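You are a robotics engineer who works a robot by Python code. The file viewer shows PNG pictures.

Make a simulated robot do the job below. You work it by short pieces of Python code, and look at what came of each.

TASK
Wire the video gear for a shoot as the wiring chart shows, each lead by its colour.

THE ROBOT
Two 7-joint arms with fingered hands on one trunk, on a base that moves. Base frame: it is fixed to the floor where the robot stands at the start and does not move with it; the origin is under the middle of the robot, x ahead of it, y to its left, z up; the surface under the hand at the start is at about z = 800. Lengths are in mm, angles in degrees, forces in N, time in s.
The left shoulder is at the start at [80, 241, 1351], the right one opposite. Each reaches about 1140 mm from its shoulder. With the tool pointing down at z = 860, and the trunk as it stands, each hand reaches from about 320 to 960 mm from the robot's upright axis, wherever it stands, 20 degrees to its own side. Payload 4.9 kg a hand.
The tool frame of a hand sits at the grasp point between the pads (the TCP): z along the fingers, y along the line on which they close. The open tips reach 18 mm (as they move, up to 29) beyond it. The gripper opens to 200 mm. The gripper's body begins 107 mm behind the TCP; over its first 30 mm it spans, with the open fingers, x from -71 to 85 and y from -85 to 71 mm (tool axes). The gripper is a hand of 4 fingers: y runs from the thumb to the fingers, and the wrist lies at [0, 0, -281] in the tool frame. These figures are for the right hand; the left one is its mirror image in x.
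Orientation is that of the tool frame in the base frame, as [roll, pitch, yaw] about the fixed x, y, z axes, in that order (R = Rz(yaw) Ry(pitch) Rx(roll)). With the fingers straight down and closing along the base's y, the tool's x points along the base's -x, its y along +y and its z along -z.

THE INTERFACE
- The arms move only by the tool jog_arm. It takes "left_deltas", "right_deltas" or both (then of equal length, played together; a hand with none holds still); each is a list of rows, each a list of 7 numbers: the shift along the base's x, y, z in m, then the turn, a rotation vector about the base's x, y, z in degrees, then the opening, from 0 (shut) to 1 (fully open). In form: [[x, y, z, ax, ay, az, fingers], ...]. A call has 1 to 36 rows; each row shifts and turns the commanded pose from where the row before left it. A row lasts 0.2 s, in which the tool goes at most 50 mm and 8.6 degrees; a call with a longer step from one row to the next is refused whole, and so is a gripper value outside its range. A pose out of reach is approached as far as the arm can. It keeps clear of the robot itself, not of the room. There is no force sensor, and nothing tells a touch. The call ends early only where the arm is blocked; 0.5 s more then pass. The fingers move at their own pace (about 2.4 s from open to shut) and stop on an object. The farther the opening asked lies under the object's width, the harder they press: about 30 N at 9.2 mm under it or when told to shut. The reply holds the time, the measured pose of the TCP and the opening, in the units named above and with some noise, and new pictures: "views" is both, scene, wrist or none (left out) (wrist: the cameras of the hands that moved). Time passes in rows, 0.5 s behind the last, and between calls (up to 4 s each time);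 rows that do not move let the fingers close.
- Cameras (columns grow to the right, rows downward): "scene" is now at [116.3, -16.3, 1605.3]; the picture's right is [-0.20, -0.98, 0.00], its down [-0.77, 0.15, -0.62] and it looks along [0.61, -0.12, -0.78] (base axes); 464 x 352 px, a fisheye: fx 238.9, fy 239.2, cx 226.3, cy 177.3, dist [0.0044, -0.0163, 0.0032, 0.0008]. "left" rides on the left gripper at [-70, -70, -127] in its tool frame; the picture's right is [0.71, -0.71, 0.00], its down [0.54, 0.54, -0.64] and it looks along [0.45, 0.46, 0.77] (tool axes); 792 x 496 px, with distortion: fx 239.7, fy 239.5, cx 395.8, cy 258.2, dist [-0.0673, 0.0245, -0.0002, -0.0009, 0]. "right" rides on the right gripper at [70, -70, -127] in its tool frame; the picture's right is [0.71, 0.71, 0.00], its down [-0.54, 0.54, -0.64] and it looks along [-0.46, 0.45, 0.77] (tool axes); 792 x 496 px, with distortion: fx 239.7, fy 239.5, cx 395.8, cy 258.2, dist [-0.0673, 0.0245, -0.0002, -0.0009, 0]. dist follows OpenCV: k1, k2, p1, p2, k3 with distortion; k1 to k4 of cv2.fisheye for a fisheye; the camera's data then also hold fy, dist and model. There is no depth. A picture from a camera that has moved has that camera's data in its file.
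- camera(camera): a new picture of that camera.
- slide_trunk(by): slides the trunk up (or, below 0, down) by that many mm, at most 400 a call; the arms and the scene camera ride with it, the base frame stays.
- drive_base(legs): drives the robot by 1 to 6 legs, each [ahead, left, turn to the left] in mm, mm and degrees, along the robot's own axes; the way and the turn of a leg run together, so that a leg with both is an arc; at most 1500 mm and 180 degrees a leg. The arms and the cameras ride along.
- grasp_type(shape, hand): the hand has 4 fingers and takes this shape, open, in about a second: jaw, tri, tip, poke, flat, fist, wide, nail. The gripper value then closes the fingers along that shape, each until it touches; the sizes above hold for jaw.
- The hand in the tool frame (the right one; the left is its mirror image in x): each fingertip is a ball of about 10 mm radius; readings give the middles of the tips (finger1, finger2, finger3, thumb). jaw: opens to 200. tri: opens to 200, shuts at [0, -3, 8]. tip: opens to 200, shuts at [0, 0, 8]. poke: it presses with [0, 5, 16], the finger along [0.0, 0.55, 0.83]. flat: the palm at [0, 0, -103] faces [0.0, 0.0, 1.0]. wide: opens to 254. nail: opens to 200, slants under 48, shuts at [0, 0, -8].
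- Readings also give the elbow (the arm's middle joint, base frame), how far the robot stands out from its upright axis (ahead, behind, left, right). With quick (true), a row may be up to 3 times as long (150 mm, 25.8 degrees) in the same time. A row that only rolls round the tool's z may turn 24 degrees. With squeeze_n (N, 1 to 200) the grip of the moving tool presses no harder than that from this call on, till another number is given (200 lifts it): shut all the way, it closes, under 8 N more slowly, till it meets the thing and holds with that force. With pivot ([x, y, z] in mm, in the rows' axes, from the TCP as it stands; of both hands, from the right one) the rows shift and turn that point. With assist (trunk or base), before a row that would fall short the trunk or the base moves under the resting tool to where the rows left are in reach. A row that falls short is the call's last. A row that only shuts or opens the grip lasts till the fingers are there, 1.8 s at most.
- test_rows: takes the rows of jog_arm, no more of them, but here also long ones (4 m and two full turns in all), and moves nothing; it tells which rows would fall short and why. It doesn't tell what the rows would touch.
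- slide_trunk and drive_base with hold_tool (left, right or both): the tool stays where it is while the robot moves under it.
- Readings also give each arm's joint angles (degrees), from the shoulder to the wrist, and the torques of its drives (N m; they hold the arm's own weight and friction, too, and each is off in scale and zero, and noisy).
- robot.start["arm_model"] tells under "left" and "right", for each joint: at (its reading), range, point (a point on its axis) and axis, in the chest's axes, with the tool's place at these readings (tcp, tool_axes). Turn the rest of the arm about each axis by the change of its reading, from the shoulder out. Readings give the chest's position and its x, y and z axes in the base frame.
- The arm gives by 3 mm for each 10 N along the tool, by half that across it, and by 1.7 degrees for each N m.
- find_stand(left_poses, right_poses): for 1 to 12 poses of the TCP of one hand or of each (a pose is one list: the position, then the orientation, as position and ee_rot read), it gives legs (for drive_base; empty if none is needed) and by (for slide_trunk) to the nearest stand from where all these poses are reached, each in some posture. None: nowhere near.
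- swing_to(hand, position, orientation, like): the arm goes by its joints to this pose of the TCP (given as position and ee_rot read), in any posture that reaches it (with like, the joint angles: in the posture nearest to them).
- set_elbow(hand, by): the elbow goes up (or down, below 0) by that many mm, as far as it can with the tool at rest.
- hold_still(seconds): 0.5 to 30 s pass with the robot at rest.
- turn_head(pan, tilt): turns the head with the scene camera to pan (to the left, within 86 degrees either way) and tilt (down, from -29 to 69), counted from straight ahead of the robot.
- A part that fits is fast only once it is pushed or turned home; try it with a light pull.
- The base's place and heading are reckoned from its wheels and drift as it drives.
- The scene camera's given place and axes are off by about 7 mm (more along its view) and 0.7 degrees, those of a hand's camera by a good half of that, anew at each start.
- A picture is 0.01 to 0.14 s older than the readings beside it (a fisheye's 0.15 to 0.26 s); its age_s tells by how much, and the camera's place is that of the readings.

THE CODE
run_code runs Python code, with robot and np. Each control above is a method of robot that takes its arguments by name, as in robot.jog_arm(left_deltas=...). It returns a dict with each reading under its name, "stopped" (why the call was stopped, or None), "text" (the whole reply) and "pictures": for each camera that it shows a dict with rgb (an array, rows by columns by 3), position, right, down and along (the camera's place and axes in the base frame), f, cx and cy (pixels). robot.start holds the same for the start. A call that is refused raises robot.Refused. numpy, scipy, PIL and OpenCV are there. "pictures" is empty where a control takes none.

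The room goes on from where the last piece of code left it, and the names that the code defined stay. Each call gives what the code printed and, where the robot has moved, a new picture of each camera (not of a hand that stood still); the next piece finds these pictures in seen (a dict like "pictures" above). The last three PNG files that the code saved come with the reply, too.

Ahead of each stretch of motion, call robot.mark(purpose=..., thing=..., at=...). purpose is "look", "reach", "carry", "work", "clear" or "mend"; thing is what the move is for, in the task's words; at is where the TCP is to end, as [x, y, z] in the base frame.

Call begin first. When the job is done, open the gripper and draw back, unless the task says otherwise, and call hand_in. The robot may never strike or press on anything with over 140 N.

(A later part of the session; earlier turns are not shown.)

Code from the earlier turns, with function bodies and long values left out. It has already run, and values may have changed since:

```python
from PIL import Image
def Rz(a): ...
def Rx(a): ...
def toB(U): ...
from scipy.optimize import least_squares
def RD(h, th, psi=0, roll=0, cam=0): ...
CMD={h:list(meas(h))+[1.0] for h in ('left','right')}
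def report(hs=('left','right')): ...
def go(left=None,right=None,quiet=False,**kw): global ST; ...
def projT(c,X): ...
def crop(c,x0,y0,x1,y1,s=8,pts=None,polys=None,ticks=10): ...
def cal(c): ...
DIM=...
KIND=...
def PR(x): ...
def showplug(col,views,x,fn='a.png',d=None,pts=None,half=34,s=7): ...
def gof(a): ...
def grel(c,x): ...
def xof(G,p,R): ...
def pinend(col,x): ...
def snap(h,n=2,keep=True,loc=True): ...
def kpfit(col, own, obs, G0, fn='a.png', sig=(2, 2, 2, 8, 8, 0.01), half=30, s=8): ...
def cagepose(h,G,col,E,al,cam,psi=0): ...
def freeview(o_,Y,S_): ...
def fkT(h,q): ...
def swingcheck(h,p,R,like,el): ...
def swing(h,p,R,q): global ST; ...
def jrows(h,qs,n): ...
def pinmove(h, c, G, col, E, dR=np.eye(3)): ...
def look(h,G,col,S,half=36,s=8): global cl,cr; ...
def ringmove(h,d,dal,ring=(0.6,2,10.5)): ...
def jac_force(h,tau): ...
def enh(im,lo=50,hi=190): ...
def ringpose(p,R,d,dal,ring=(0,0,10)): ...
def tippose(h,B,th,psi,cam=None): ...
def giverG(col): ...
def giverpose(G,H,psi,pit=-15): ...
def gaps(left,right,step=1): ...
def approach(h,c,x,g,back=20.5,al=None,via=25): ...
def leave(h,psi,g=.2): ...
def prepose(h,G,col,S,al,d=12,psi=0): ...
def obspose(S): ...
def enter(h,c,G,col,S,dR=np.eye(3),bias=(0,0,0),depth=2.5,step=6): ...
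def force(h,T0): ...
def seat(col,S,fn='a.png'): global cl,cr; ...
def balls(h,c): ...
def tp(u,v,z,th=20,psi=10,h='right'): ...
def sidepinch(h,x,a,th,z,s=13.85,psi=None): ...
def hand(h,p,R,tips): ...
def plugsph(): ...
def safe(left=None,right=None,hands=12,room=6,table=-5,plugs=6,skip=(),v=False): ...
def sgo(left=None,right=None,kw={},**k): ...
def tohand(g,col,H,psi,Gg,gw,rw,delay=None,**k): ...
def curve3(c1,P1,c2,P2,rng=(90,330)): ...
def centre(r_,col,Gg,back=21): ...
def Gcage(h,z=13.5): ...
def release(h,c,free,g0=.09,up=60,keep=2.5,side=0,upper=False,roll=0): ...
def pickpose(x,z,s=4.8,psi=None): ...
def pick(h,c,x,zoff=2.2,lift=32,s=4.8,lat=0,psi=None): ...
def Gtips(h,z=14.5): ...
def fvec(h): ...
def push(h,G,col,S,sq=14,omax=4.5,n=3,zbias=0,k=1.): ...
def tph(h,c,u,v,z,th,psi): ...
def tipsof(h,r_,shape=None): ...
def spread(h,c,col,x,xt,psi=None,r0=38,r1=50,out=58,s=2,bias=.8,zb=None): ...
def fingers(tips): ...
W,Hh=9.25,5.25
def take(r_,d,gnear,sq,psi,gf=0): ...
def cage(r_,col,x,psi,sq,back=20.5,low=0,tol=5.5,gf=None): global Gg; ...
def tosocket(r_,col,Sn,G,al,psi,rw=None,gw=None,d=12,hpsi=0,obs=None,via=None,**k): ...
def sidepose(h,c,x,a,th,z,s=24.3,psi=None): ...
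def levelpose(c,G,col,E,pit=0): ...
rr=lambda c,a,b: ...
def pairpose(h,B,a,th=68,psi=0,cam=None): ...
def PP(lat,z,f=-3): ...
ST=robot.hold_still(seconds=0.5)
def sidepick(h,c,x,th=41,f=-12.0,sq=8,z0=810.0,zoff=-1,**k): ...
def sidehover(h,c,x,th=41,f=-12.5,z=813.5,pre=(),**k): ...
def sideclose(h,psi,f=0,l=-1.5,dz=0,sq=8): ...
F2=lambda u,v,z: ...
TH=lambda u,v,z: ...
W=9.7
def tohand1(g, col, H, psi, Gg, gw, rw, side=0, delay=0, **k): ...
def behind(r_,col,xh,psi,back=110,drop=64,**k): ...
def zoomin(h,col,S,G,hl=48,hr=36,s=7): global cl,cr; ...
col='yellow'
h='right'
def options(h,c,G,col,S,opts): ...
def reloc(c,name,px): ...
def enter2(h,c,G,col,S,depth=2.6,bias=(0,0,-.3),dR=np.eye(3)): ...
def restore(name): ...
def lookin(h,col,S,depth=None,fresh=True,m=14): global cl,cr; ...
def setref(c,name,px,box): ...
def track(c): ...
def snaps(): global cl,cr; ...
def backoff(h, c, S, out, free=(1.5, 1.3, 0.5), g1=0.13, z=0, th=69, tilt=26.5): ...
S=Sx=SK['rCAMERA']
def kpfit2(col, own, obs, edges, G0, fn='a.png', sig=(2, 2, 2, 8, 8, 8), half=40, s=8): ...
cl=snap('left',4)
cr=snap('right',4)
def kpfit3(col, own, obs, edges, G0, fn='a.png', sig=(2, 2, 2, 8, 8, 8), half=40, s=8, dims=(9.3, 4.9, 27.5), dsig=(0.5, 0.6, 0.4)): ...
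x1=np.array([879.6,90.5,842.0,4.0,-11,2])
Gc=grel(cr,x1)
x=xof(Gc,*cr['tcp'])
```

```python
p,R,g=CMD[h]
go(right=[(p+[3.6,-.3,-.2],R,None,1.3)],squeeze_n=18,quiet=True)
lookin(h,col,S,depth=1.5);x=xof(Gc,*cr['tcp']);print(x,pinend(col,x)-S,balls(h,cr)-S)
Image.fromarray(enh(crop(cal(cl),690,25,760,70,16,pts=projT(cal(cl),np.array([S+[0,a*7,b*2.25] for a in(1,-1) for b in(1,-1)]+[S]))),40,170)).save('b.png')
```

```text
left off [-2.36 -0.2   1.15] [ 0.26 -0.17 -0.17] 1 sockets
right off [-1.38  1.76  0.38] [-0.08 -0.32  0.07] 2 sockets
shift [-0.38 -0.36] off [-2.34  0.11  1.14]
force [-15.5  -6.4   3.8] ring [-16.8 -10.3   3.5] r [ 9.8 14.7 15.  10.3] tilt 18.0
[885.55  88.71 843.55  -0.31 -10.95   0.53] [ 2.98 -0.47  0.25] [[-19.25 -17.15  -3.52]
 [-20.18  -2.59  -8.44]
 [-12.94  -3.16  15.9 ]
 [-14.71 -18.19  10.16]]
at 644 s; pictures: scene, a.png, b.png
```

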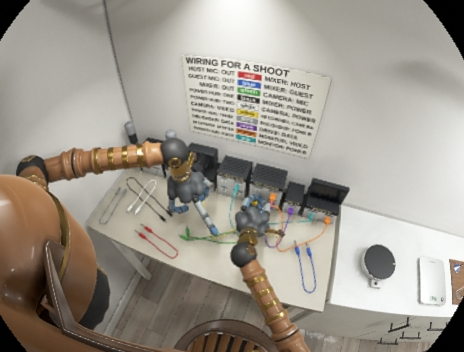

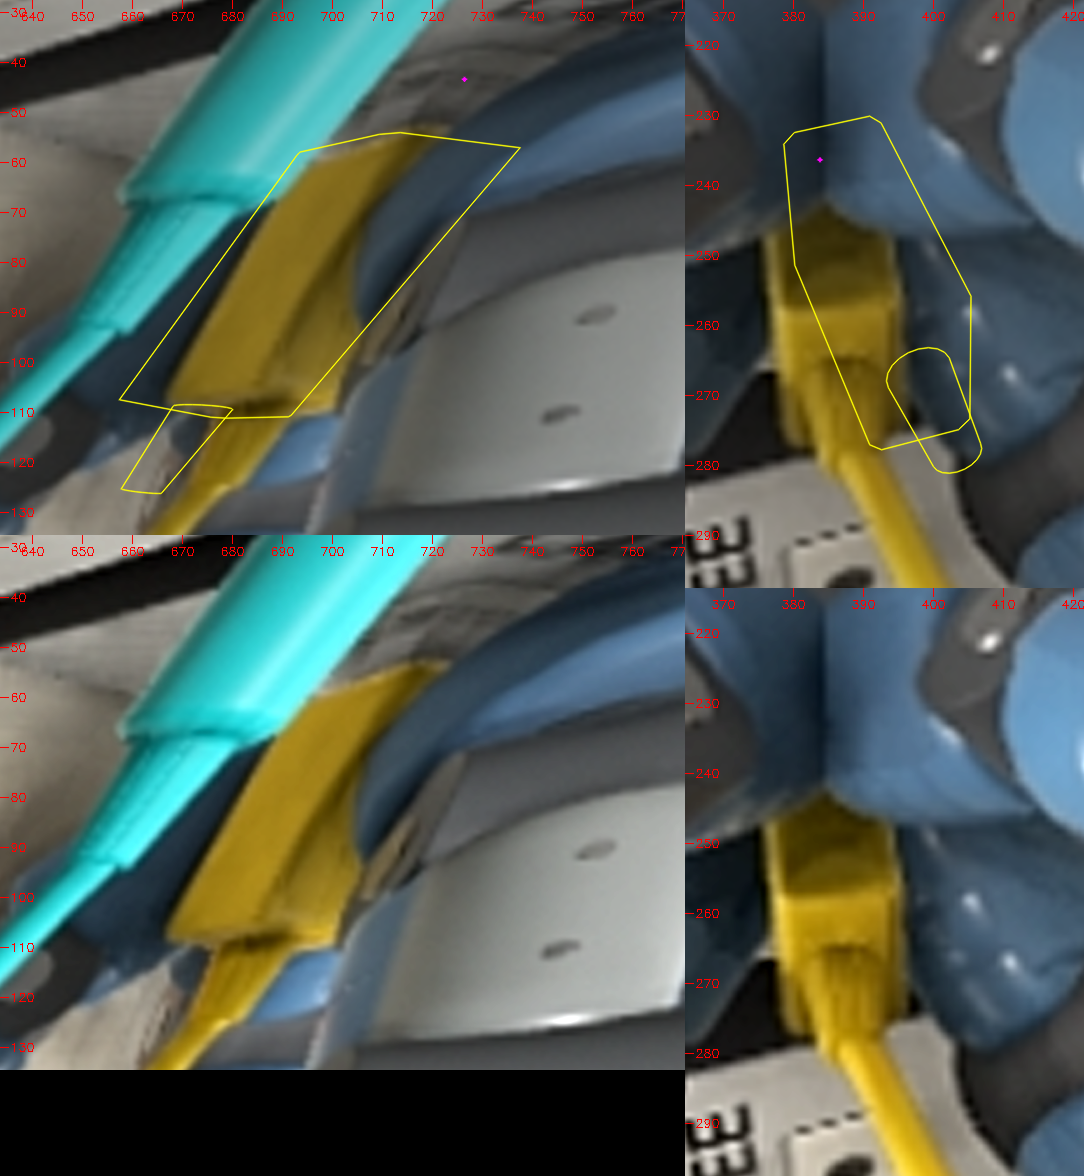

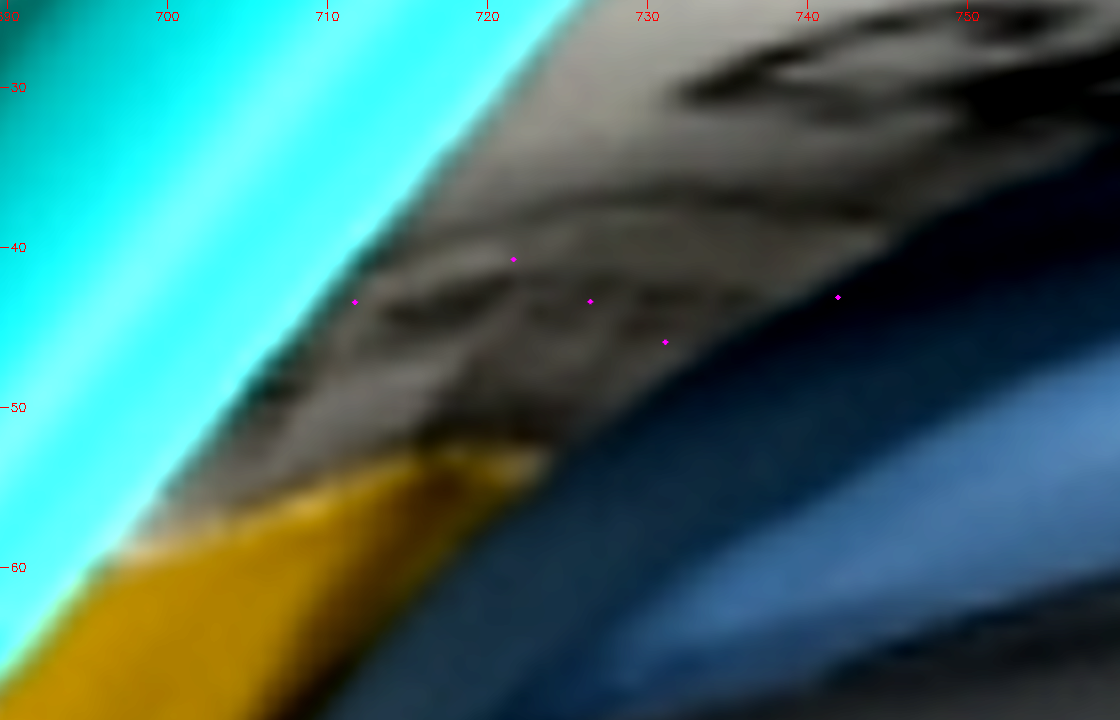

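```python
p,R,g=CMD[h];t=np.array(ST['right_fingertips']);Rl=RD(h,90-41,14,0,90);pl_=np.array([668,22,815.])-Rl@t[1]-[2,1,.5]
w=[(p+[-7,1.5,0],R,None,4),(p+[-26,11,7],R,None,11),(*ringpose(p,R,[-48,12,42],5),None,18,5),(*ringpose(p,R,[-78,0,92],12),None,24,6),((715,35,915),RD(h,52,10,0,90),None,30,6),(pl_+[4,2,30],Rl,None,24),(pl_,Rl,None,9)]
robot.mark(purpose='mend',thing='yellow plug, laid down for a fresh grip',at=toB(pl_).tolist())
sgo(right=w,kw=dict(quiet=True),table=-8,room=0,plugs=-3);C=snaps();x=xof(Gc,*cr['tcp']);print(x,balls(h,cr))
```

```text
{'r:table': (-4.4, 0, 30), 'r:rec': (4.6, 0, 36), 'r:plugs': (-4.5, 0, 66)} 22 rows
Traceback (most recent call last):
  File "code370", line 4, in <module>
    sgo(right=w,kw=dict(quiet=True),table=-8,room=0,plugs=-3);C=snaps();x=xof(Gc,*cr['tcp']);print(x,balls(h,cr))
    ~~~^^^^^^^^^^^^^^^^^^^^^^^^^^^^^^^^^^^^^^^^^^^^^^^^^^^^^^
  File "code151", line 35, in sgo
    safe(left,right,**k);return go(left=left,right=right,**kw)
    ~~~~^^^^^^^^^^^^^^^^
  File "code151", line 33, in safe
    if bad: raise RuntimeError(str(bad))
            ^^^^^^^^^^^^^^^^^^^^^^^^^^^^
RuntimeError: {('r', 'plugs'): (-4.5, 0, 66)}
at 644 s; pictures: scene
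```

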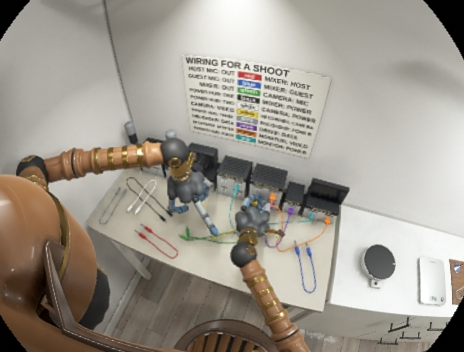

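```python
import inspect
robot.mark(purpose='mend',thing='yellow plug',at=toB(pl_).tolist())
sgo(right=w,kw=dict(quiet=True),table=-8,room=0,plugs=-6)
report(['right'])
```

```text
{'r:table': (-4.4, 0, 30), 'r:rec': (4.6, 0, 36), 'r:plugs': (-4.5, 0, 66)} 22 rows
right pos [674.15  18.77 829.7 ] err [3.81 4.63 0.83] rot [-0.16 -0.28 -0.43] gap 8.4 q [  -9.6  -25.2  -31.4  129.3  -31.3  -60.7 -112.3] el [ 134.58 -269.66  929.2 ]
at 649 s; pictures: scene, right
```

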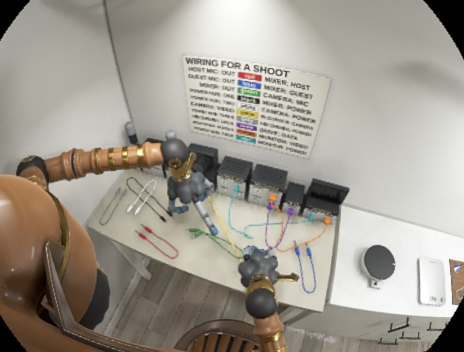

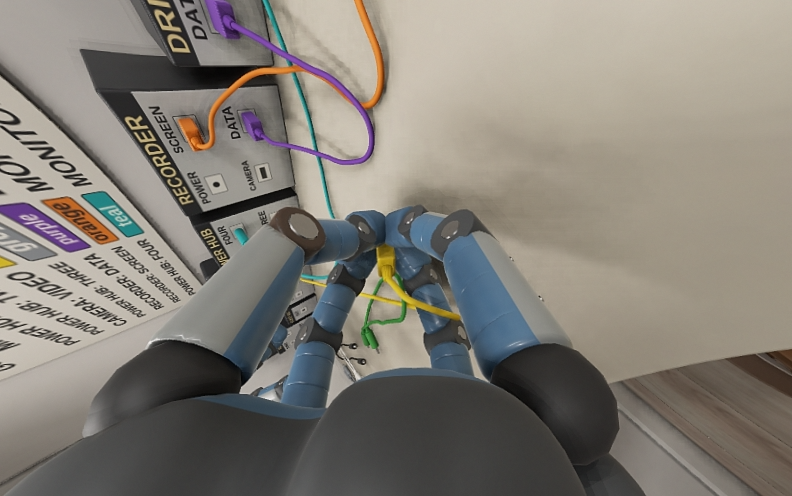

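```python
cl=snap('left');cr=snap('right');cs=snap('scene',loc=False)
Image.fromarray(cl['rgb']).resize((1584,992),Image.LANCZOS).save('a.png')
Image.fromarray(cr['rgb'][150:400,250:520]).resize((1080,1000),Image.LANCZOS).save('b.png')
Image.fromarray(cs['rgb'][150:320,90:350]).resize((1300,850),Image.LANCZOS).save('c.png')
print(balls('right'))
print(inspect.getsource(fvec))
```

```text
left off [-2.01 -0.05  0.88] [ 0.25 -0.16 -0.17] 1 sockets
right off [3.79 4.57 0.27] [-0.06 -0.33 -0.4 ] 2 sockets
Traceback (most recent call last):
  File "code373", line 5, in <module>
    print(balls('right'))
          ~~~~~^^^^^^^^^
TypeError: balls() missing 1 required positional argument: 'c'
at 649 s; pictures: a.png, b.png, c.png
```

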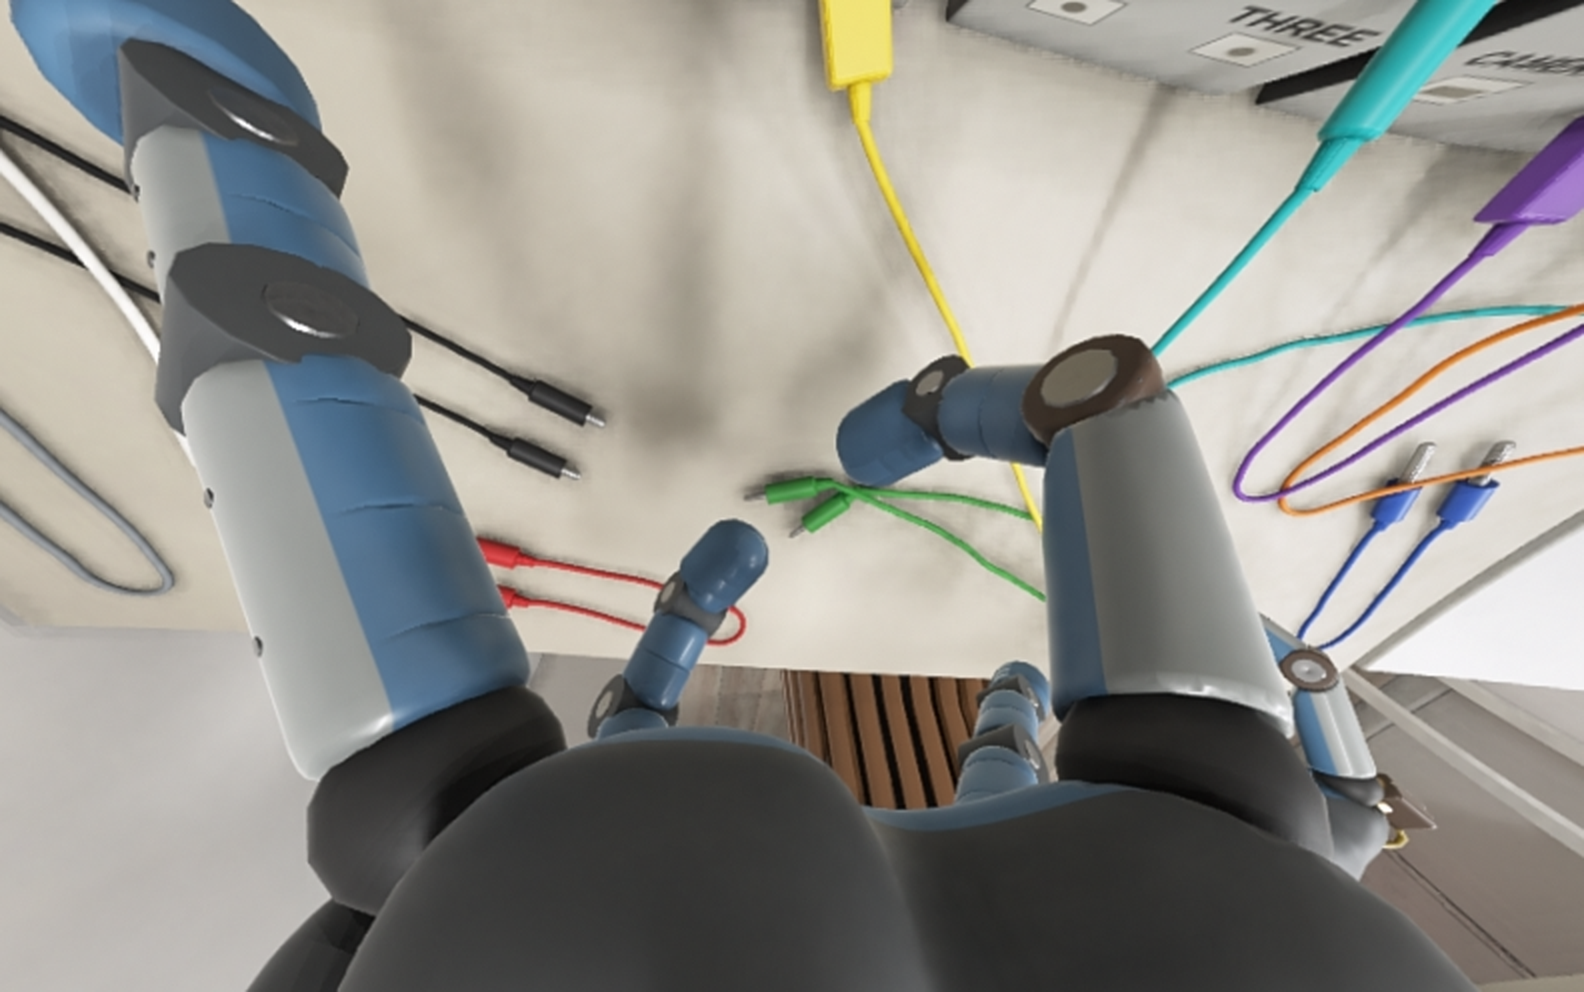

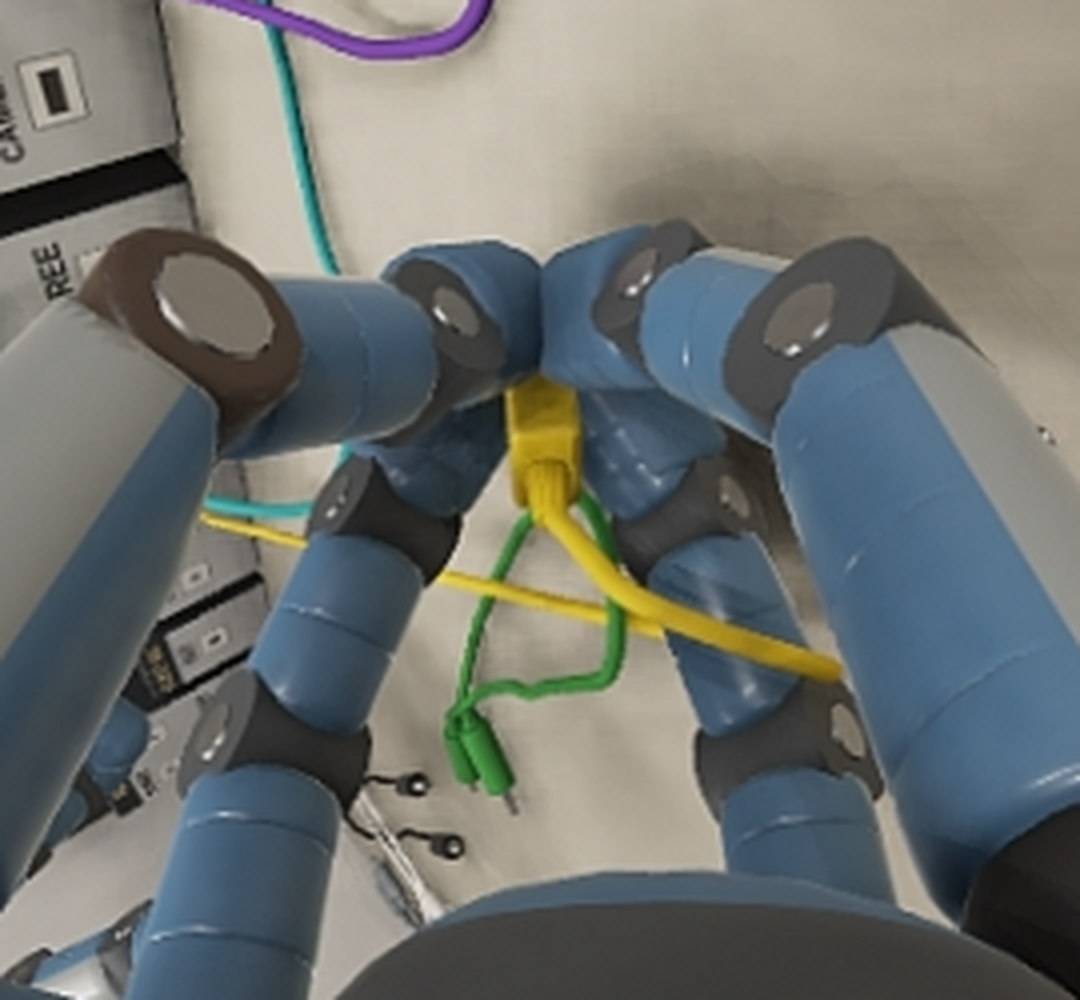

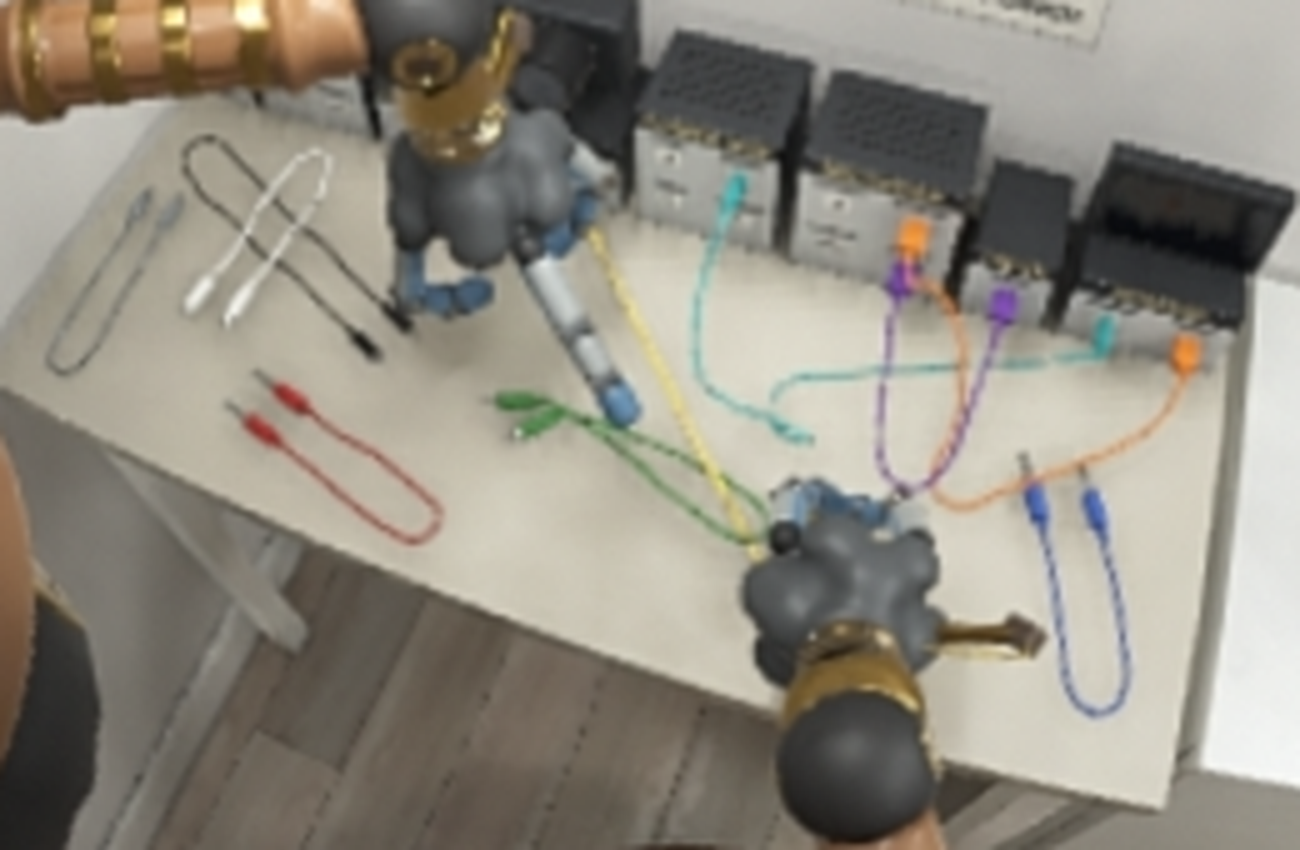

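```python
p2=pl_+np.array([14,28,0])
robot.mark(purpose='mend',thing='yellow plug',at=toB(p2).tolist())
sgo(right=[(p2,Rl,None,15)],table=-8,room=0,plugs=-6)
cr=snap('right');cs=snap('scene',loc=False)
Image.fromarray(cr['rgb'][150:400,250:520]).resize((1080,1000),Image.LANCZOS).save('b.png')
Image.fromarray(cs['rgb'][150:320,90:350]).resize((1300,850),Image.LANCZOS).save('c.png')
```

```text
{'r:table': (-1.9, 2, 23)} 3 rows
right pos [687.25  44.79 827.9 ] err [ 2.91  2.65 -0.97] rot [-0.44 -0.18 -0.23] gap 8.2 q [  -8.1  -21.1  -35.2  126.3  -32.4  -62.9 -110.3] el [ 160.43 -257.34  919.4 ]
right off [ 2.76  1.81 -1.02] [-0.3  -0.18 -0.22] 2 sockets
at 650 s; pictures: scene, right, b.png, c.png
```

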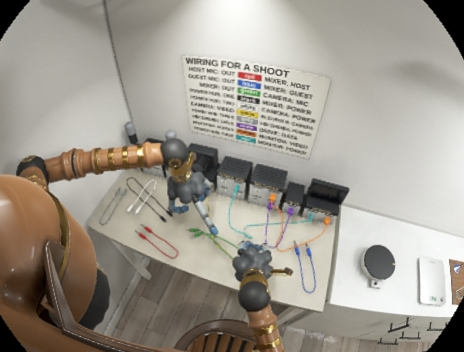

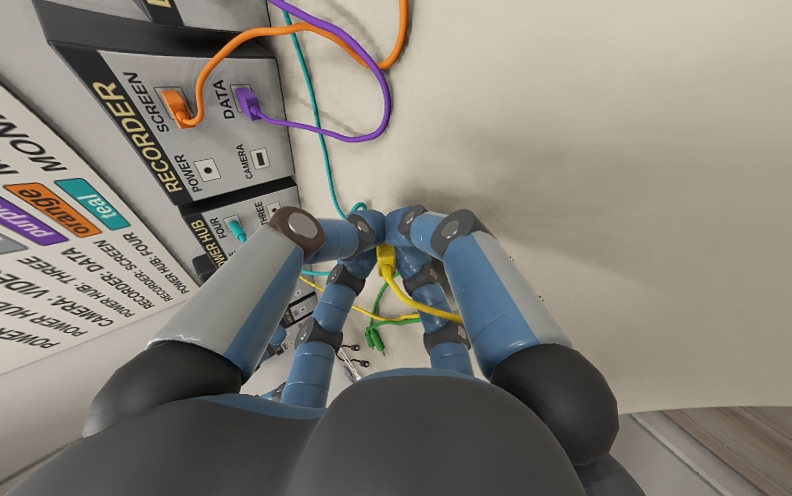

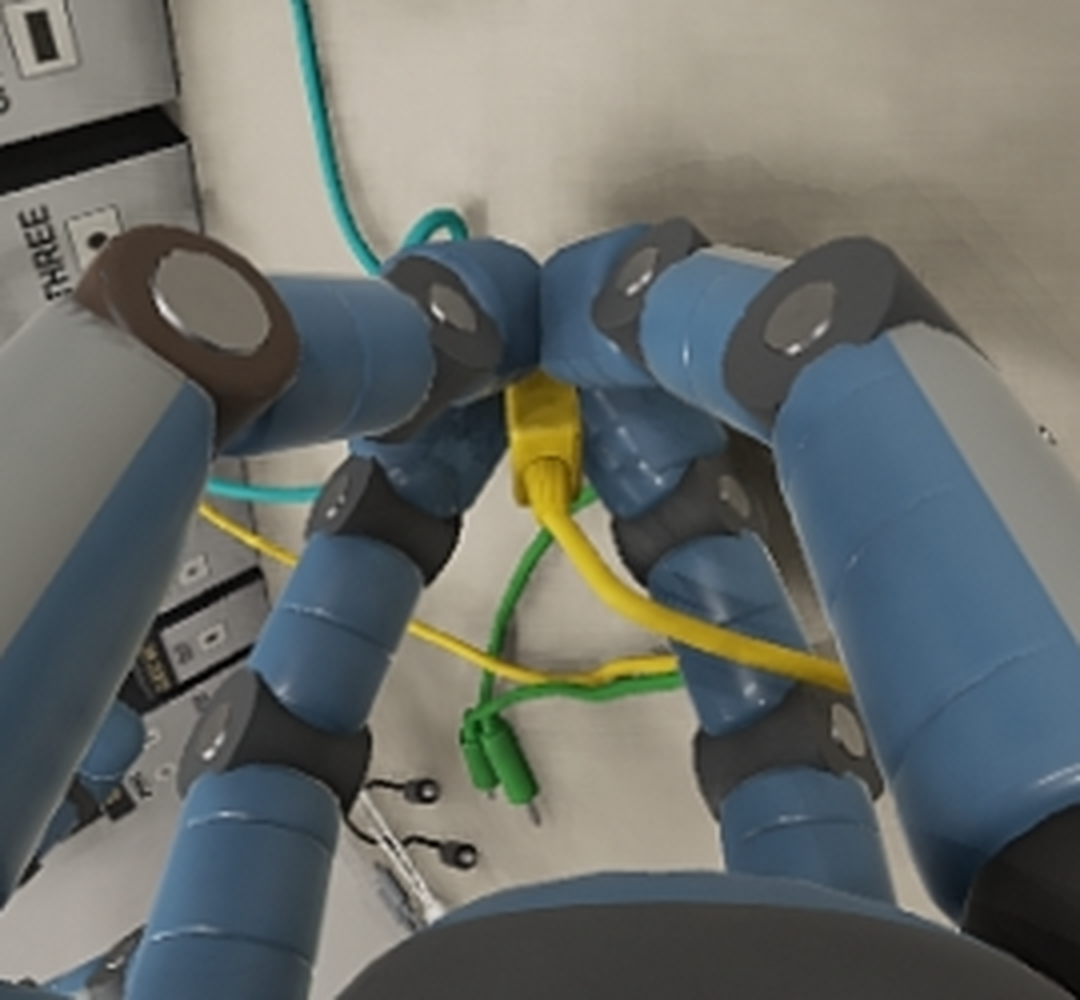

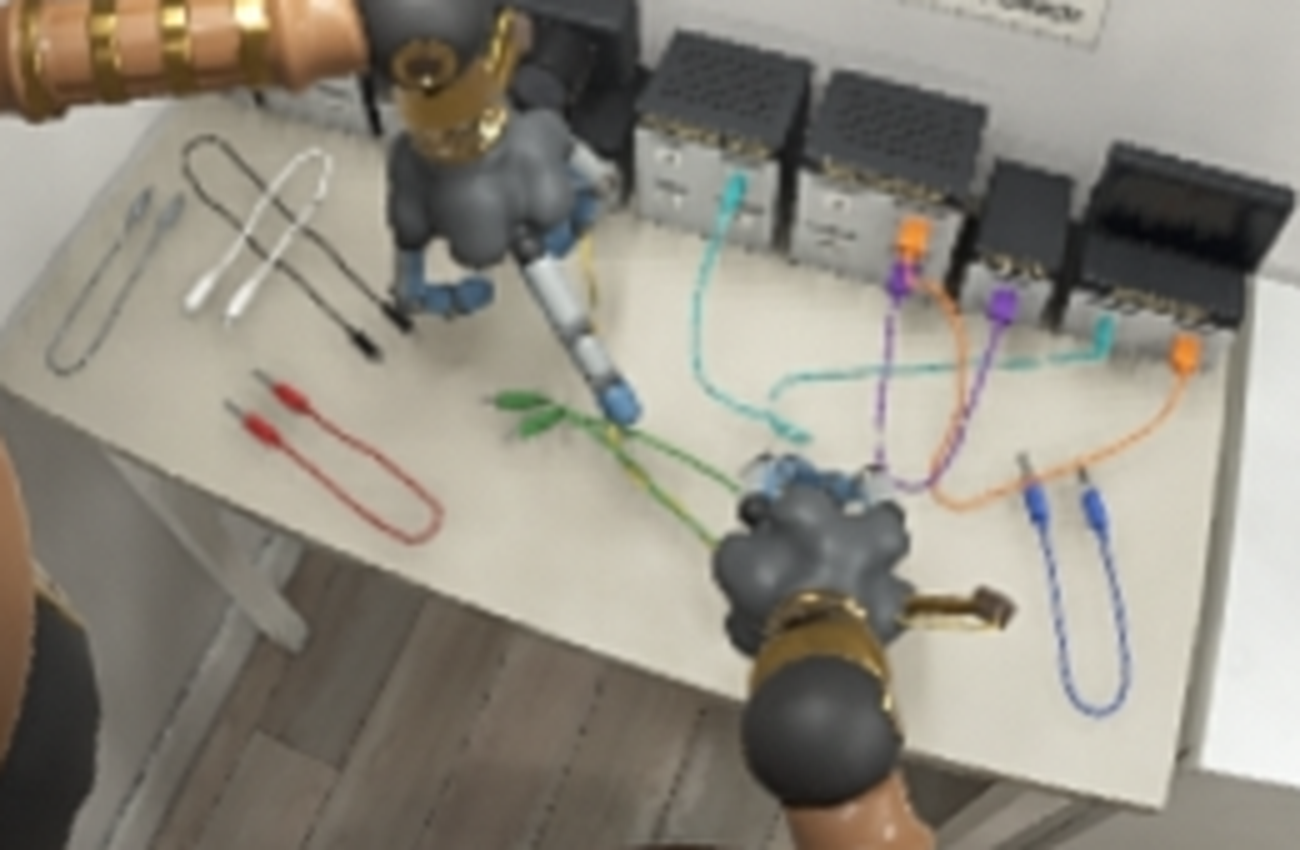

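```python
robot.mark(purpose='mend',thing='yellow plug',at=toB(p2+[0,0,40]).tolist())
sgo(right=[(p2+[0,0,2],Rl,.12,5),(p2+[0,0,9],Rl,.26,8),(p2+[-4,0,40],Rl,.26,14)],table=-8,room=0,plugs=-6)
cr=snap('right')
Image.fromarray(cr['rgb'][100:400,230:560]).resize((1100,1000),Image.LANCZOS).save('b.png')
```

```text
{'r:table': (-0.0, 0, 5)} 5 rows
right pos [684.3   45.82 868.1 ] err [ 3.96  3.68 -0.77] rot [-0.25 -0.25 -0.13] gap 51.3 q [  -8.7  -19.5  -37.   130.9  -32.5  -69.  -111.4] el [ 174.38 -257.49  916.2 ]
right off [ 3.25  3.11 -1.32] [-0.21 -0.27 -0.14] 3 sockets
at 652 s; pictures: scene, right, b.png
```

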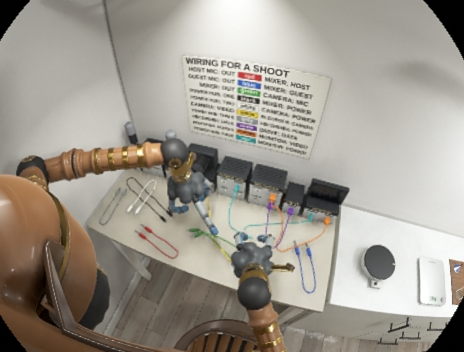

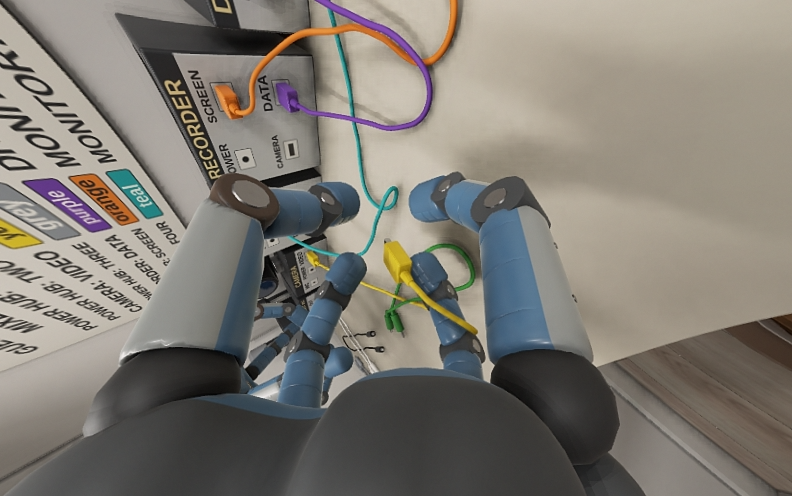

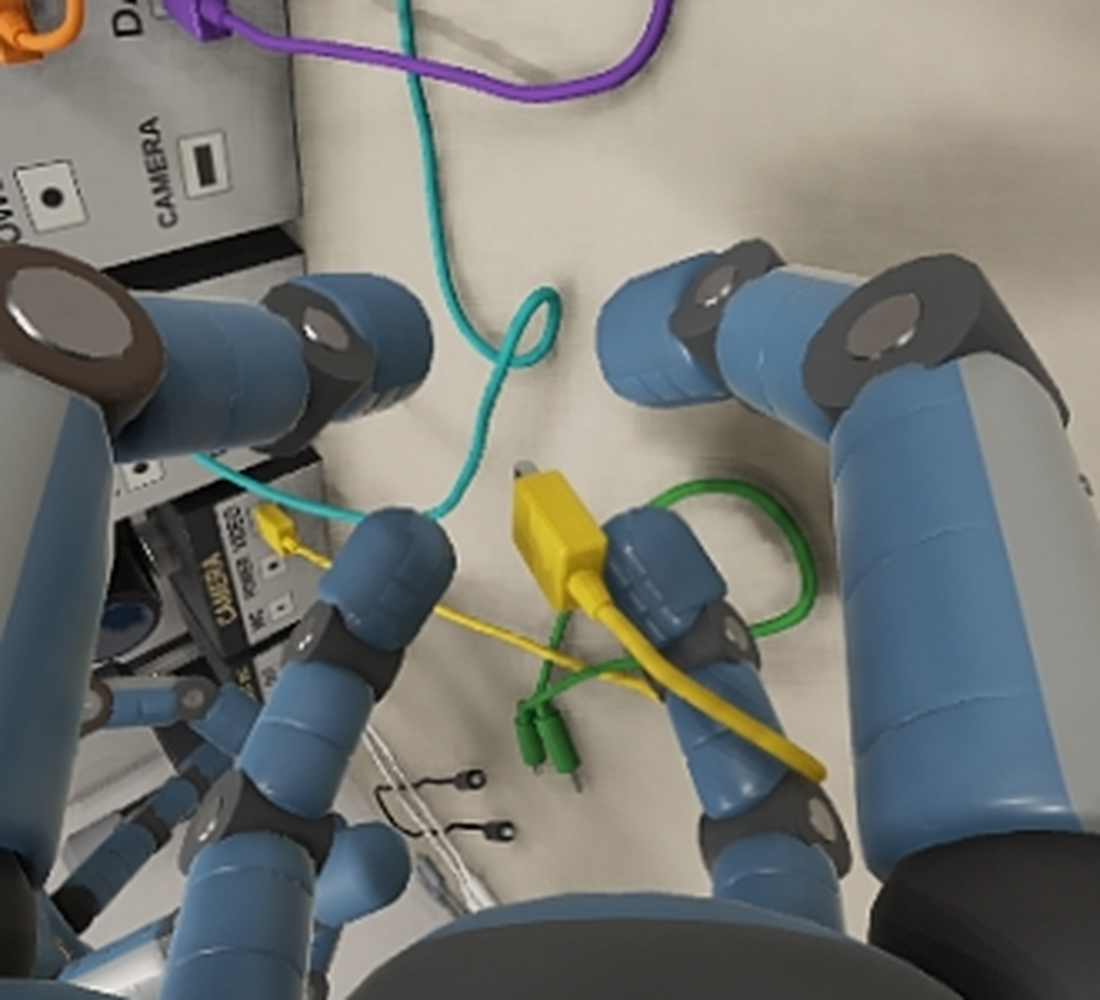

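```python
cl=snap('left');print(balls('right',cr))
Image.fromarray(cl['rgb']).resize((1584,992),Image.LANCZOS).save('a.png')
Image.fromarray(cr['rgb'][220:350,360:490]).resize((1040,1040),Image.LANCZOS).save('b.png')
```

```text
left off [-2.06 -0.14  0.93] [ 0.26 -0.16 -0.17] 1 sockets
[[679.64  18.08 842.97]
 [667.39  67.64 840.88]
 [699.24  74.6  881.41]
 [711.94  26.38 881.62]]
at 652 s; pictures: a.png, b.png
```

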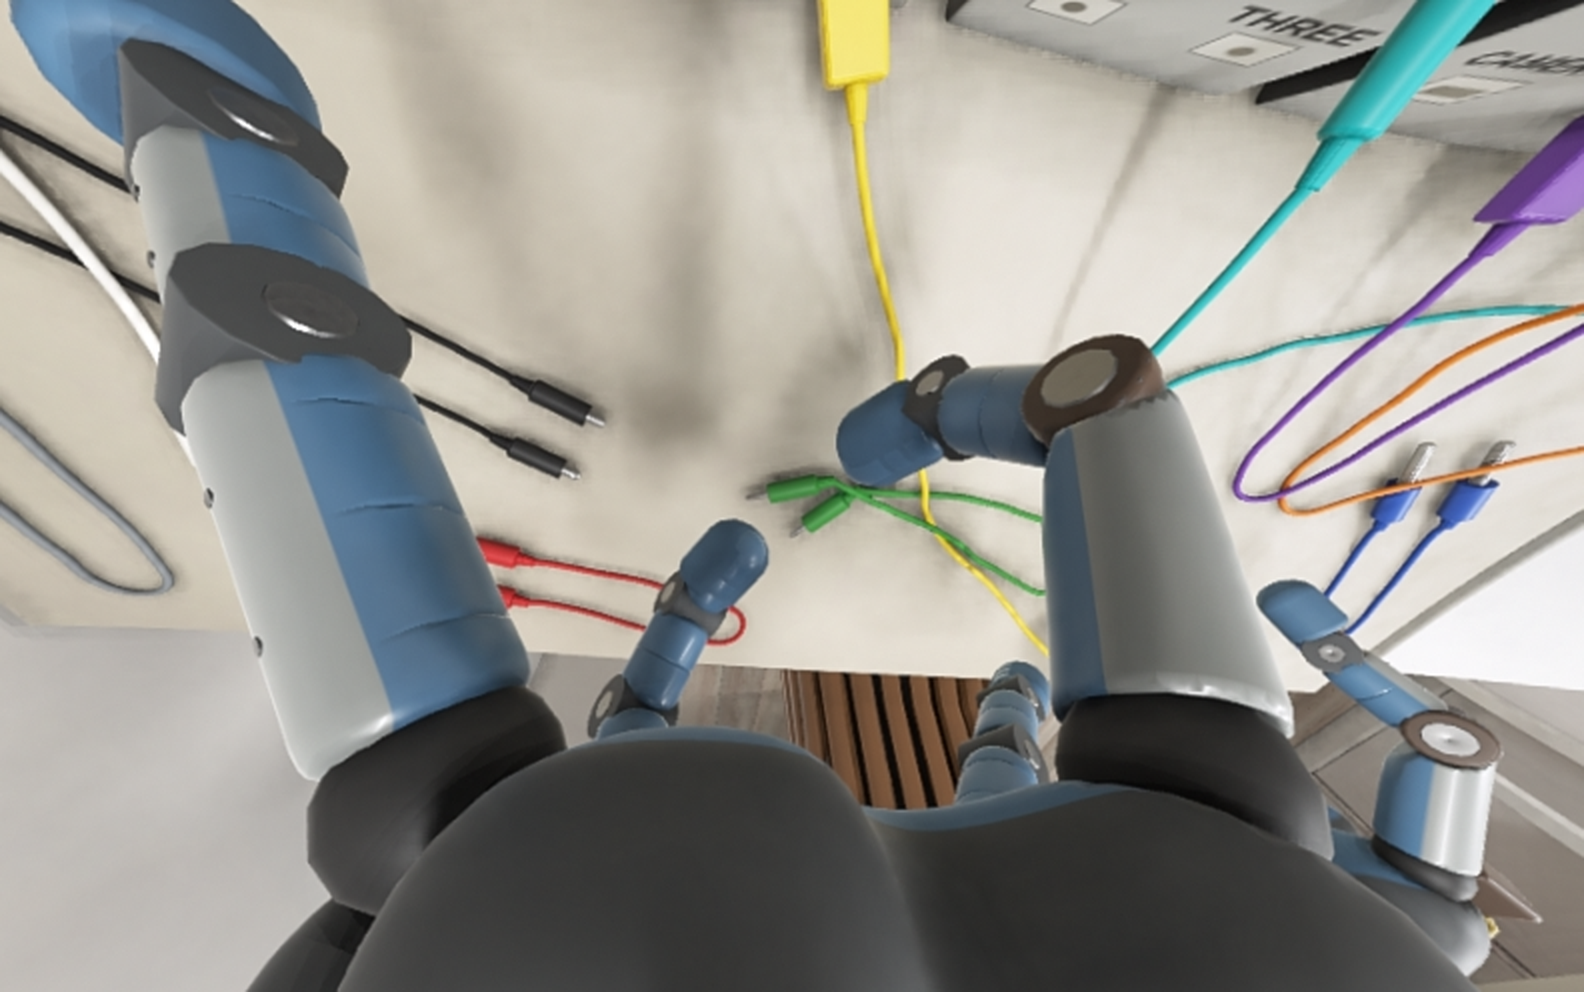

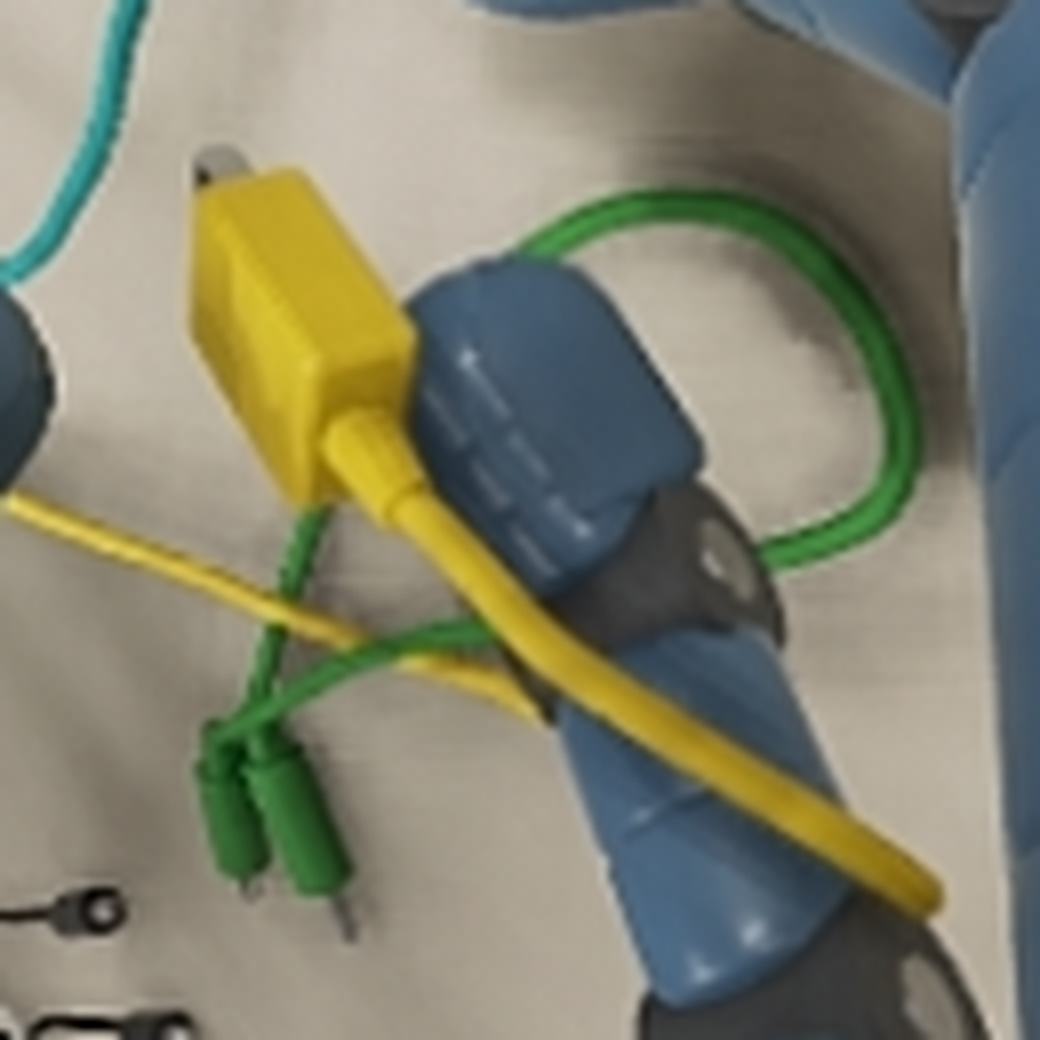

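```python
print(DIM['hdmi'])
P8=lambda a:np.array(a,float)/8+[360,220]-.5+1/16
W_,H_=9.7,5.3
obs=[(cr,(0,-W_,H_),P8((198,198))),(cr,(0,-W_,-H_),P8((302,166))),(cr,(0,W_,H_),P8((188,322))),(cr,(-27.7,-W_,H_),P8((316,365))),(cr,(-27.7,-W_,-H_),P8((420,333))),(cr,(-27.7,W_,H_),P8((299,515)))]
p_,R_=cr['tcp']
G0=grel(cr,np.r_[balls('right',cr)[1]+[15,-3,8],14,-30,0])
x,G=kpfit(col,cr,obs,G0,sig=(30,30,30,40,40,40))
print((balls('right',cr)-x[:3])@PR(x))
print(np.array(ST['right_fingertips']))
```

```text
{'L': 27.7, 'W': 19.4, 'H': 10.5, 'tl': 8, 'tw': 14, 'th': 4.5, 'box': 1}
res [ 0.24 -1.32 -0.81  0.09  0.44  1.01  0.1   0.1  -0.04  0.76  0.07 -0.63] plug [684.23  75.21 849.7   10.6  -16.23   2.17] 
 in hand: centre [-14.64  26.4   17.48] axis [-25.53 -33.07  90.85] pin end [-20.22  19.17  37.33] | pin at [704.85  79.07 843.59]
[[-12.55 -55.67  -8.56]
 [-14.77  -4.85 -13.31]
 [  5.19  -2.06  34.64]
 [  8.6  -51.7   37.74]]
[[ 35.9   0.1   8.3]
 [  0.8  37.2   9.5]
 [-35.2  -0.3   7.7]
 [ -0.3 -35.9   8.3]]
at 652 s; pictures: a.png
```

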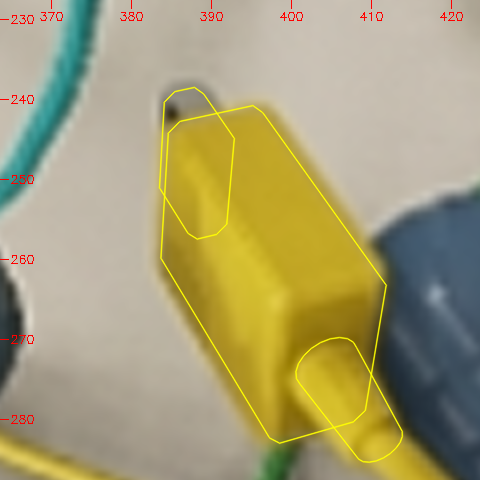

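```python
p3=CMD['right'][0]+[0,0,-20]
robot.mark(purpose='mend',thing='yellow plug',at=toB(p3).tolist())
sgo(right=[(p3,Rl,.17,6)],table=-8,room=0,plugs=-6,kw=dict(squeeze_n=6,quiet=True))
cr=snap('right');print(np.array(ST['right_fingertips']))
Image.fromarray(cr['rgb'][190:330,330:470]).resize((1120,1120),Image.LANCZOS).save('b.png')
```

```text
{'r:table': (16.0, 3, 5)} 4 rows
right off [1.18 2.75 0.8 ] [-0.16 -0.29 -0.11] 3 sockets
[[ 21.7  -0.5   5.5]
 [  1.5  23.1   6. ]
 [-21.6  -0.5   5.6]
 [ -0.4 -23.4   6. ]]
at 653 s; pictures: scene, right, b.png
```

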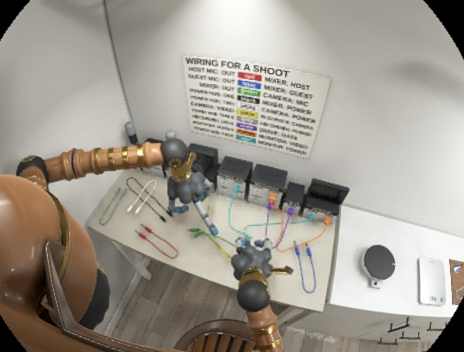

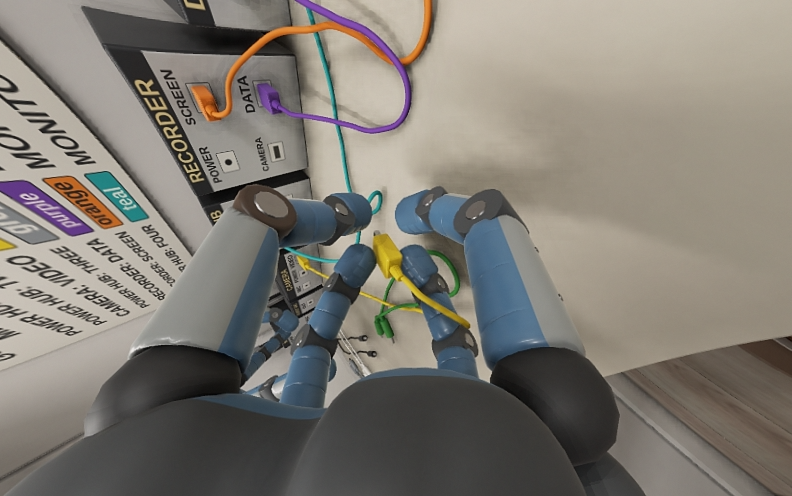

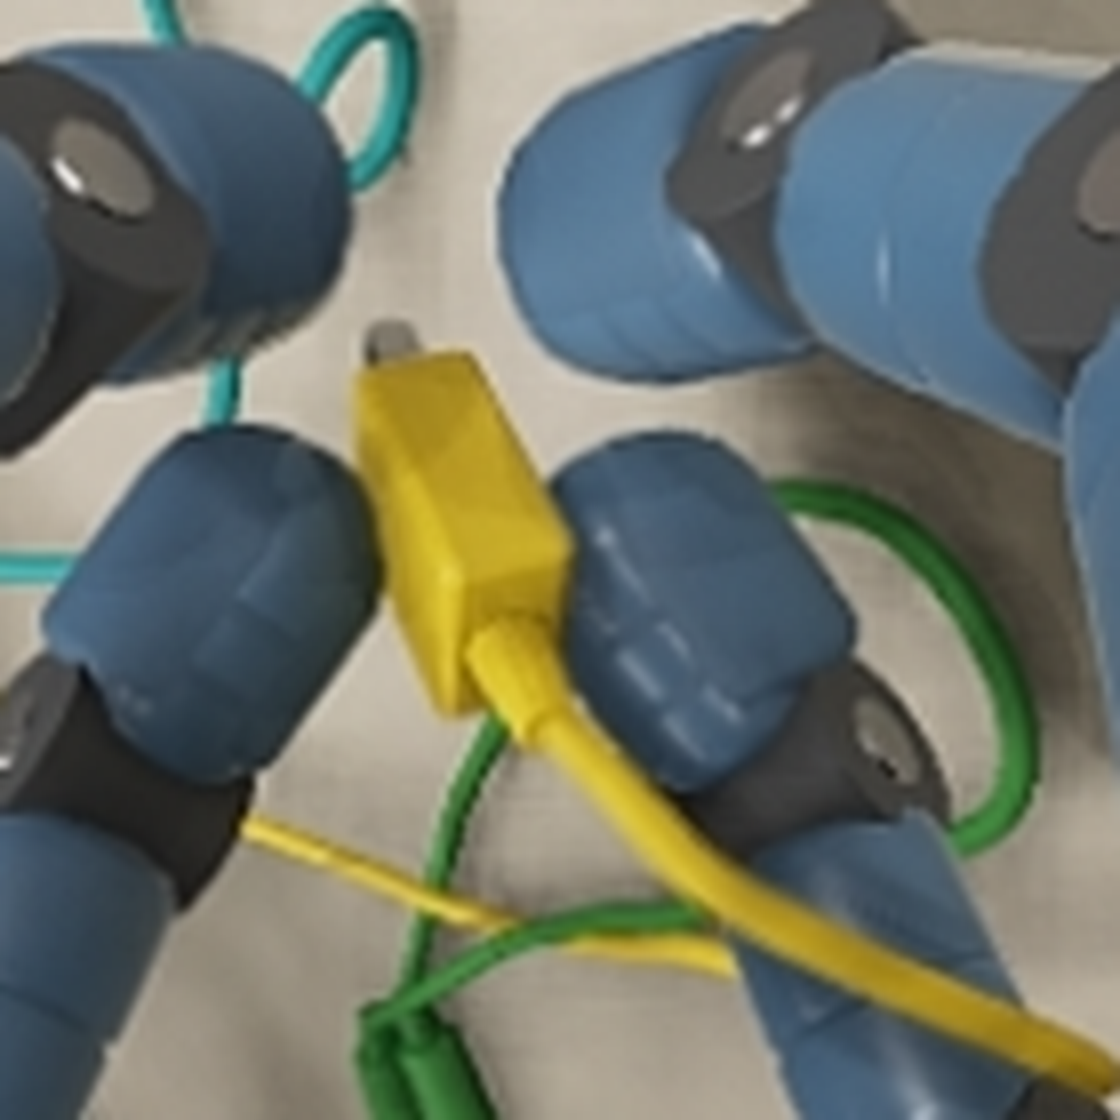

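```python
P8=lambda a:np.array(a,float)/8+[330,190]-.5+1/16
obs=[(cr,(0,-W_,H_),P8((358,372))),(cr,(0,-W_,-H_),P8((472,349))),(cr,(-27.7,-W_,H_),P8((459,570))),(cr,(-27.7,-W_,-H_),P8((575,546))),(cr,(-27.7,W_,H_),P8((445,718)))]
G0=(G[0]+[0,-14,0],G[1])
x,G=kpfit(col,cr,obs,G0,sig=(10,10,10,20,20,20))
print((balls('right',cr)-x[:3])@PR(x)); print(ST['right_finger_gap'],CMD['right'][2])
```

```text
res [ 0.46 -0.39 -0.5   0.23 -0.06  0.01 -0.06  0.02  0.16  0.13] plug [684.73  64.1  841.95   7.84 -19.89   0.61] 
 in hand: centre [-12.14  13.19  10.84] axis [-18.01 -31.85  93.07] pin end [-16.08   6.23  31.17] | pin at [705.08  66.9  834.52]
[[ -6.7  -34.96  -9.68]
 [-10.11  -4.34 -13.66]
 [  1.19  -2.02  17.29]
 [  5.04 -32.89  19.83]]
35.2 0.17
at 653 s; pictures: a.png
```

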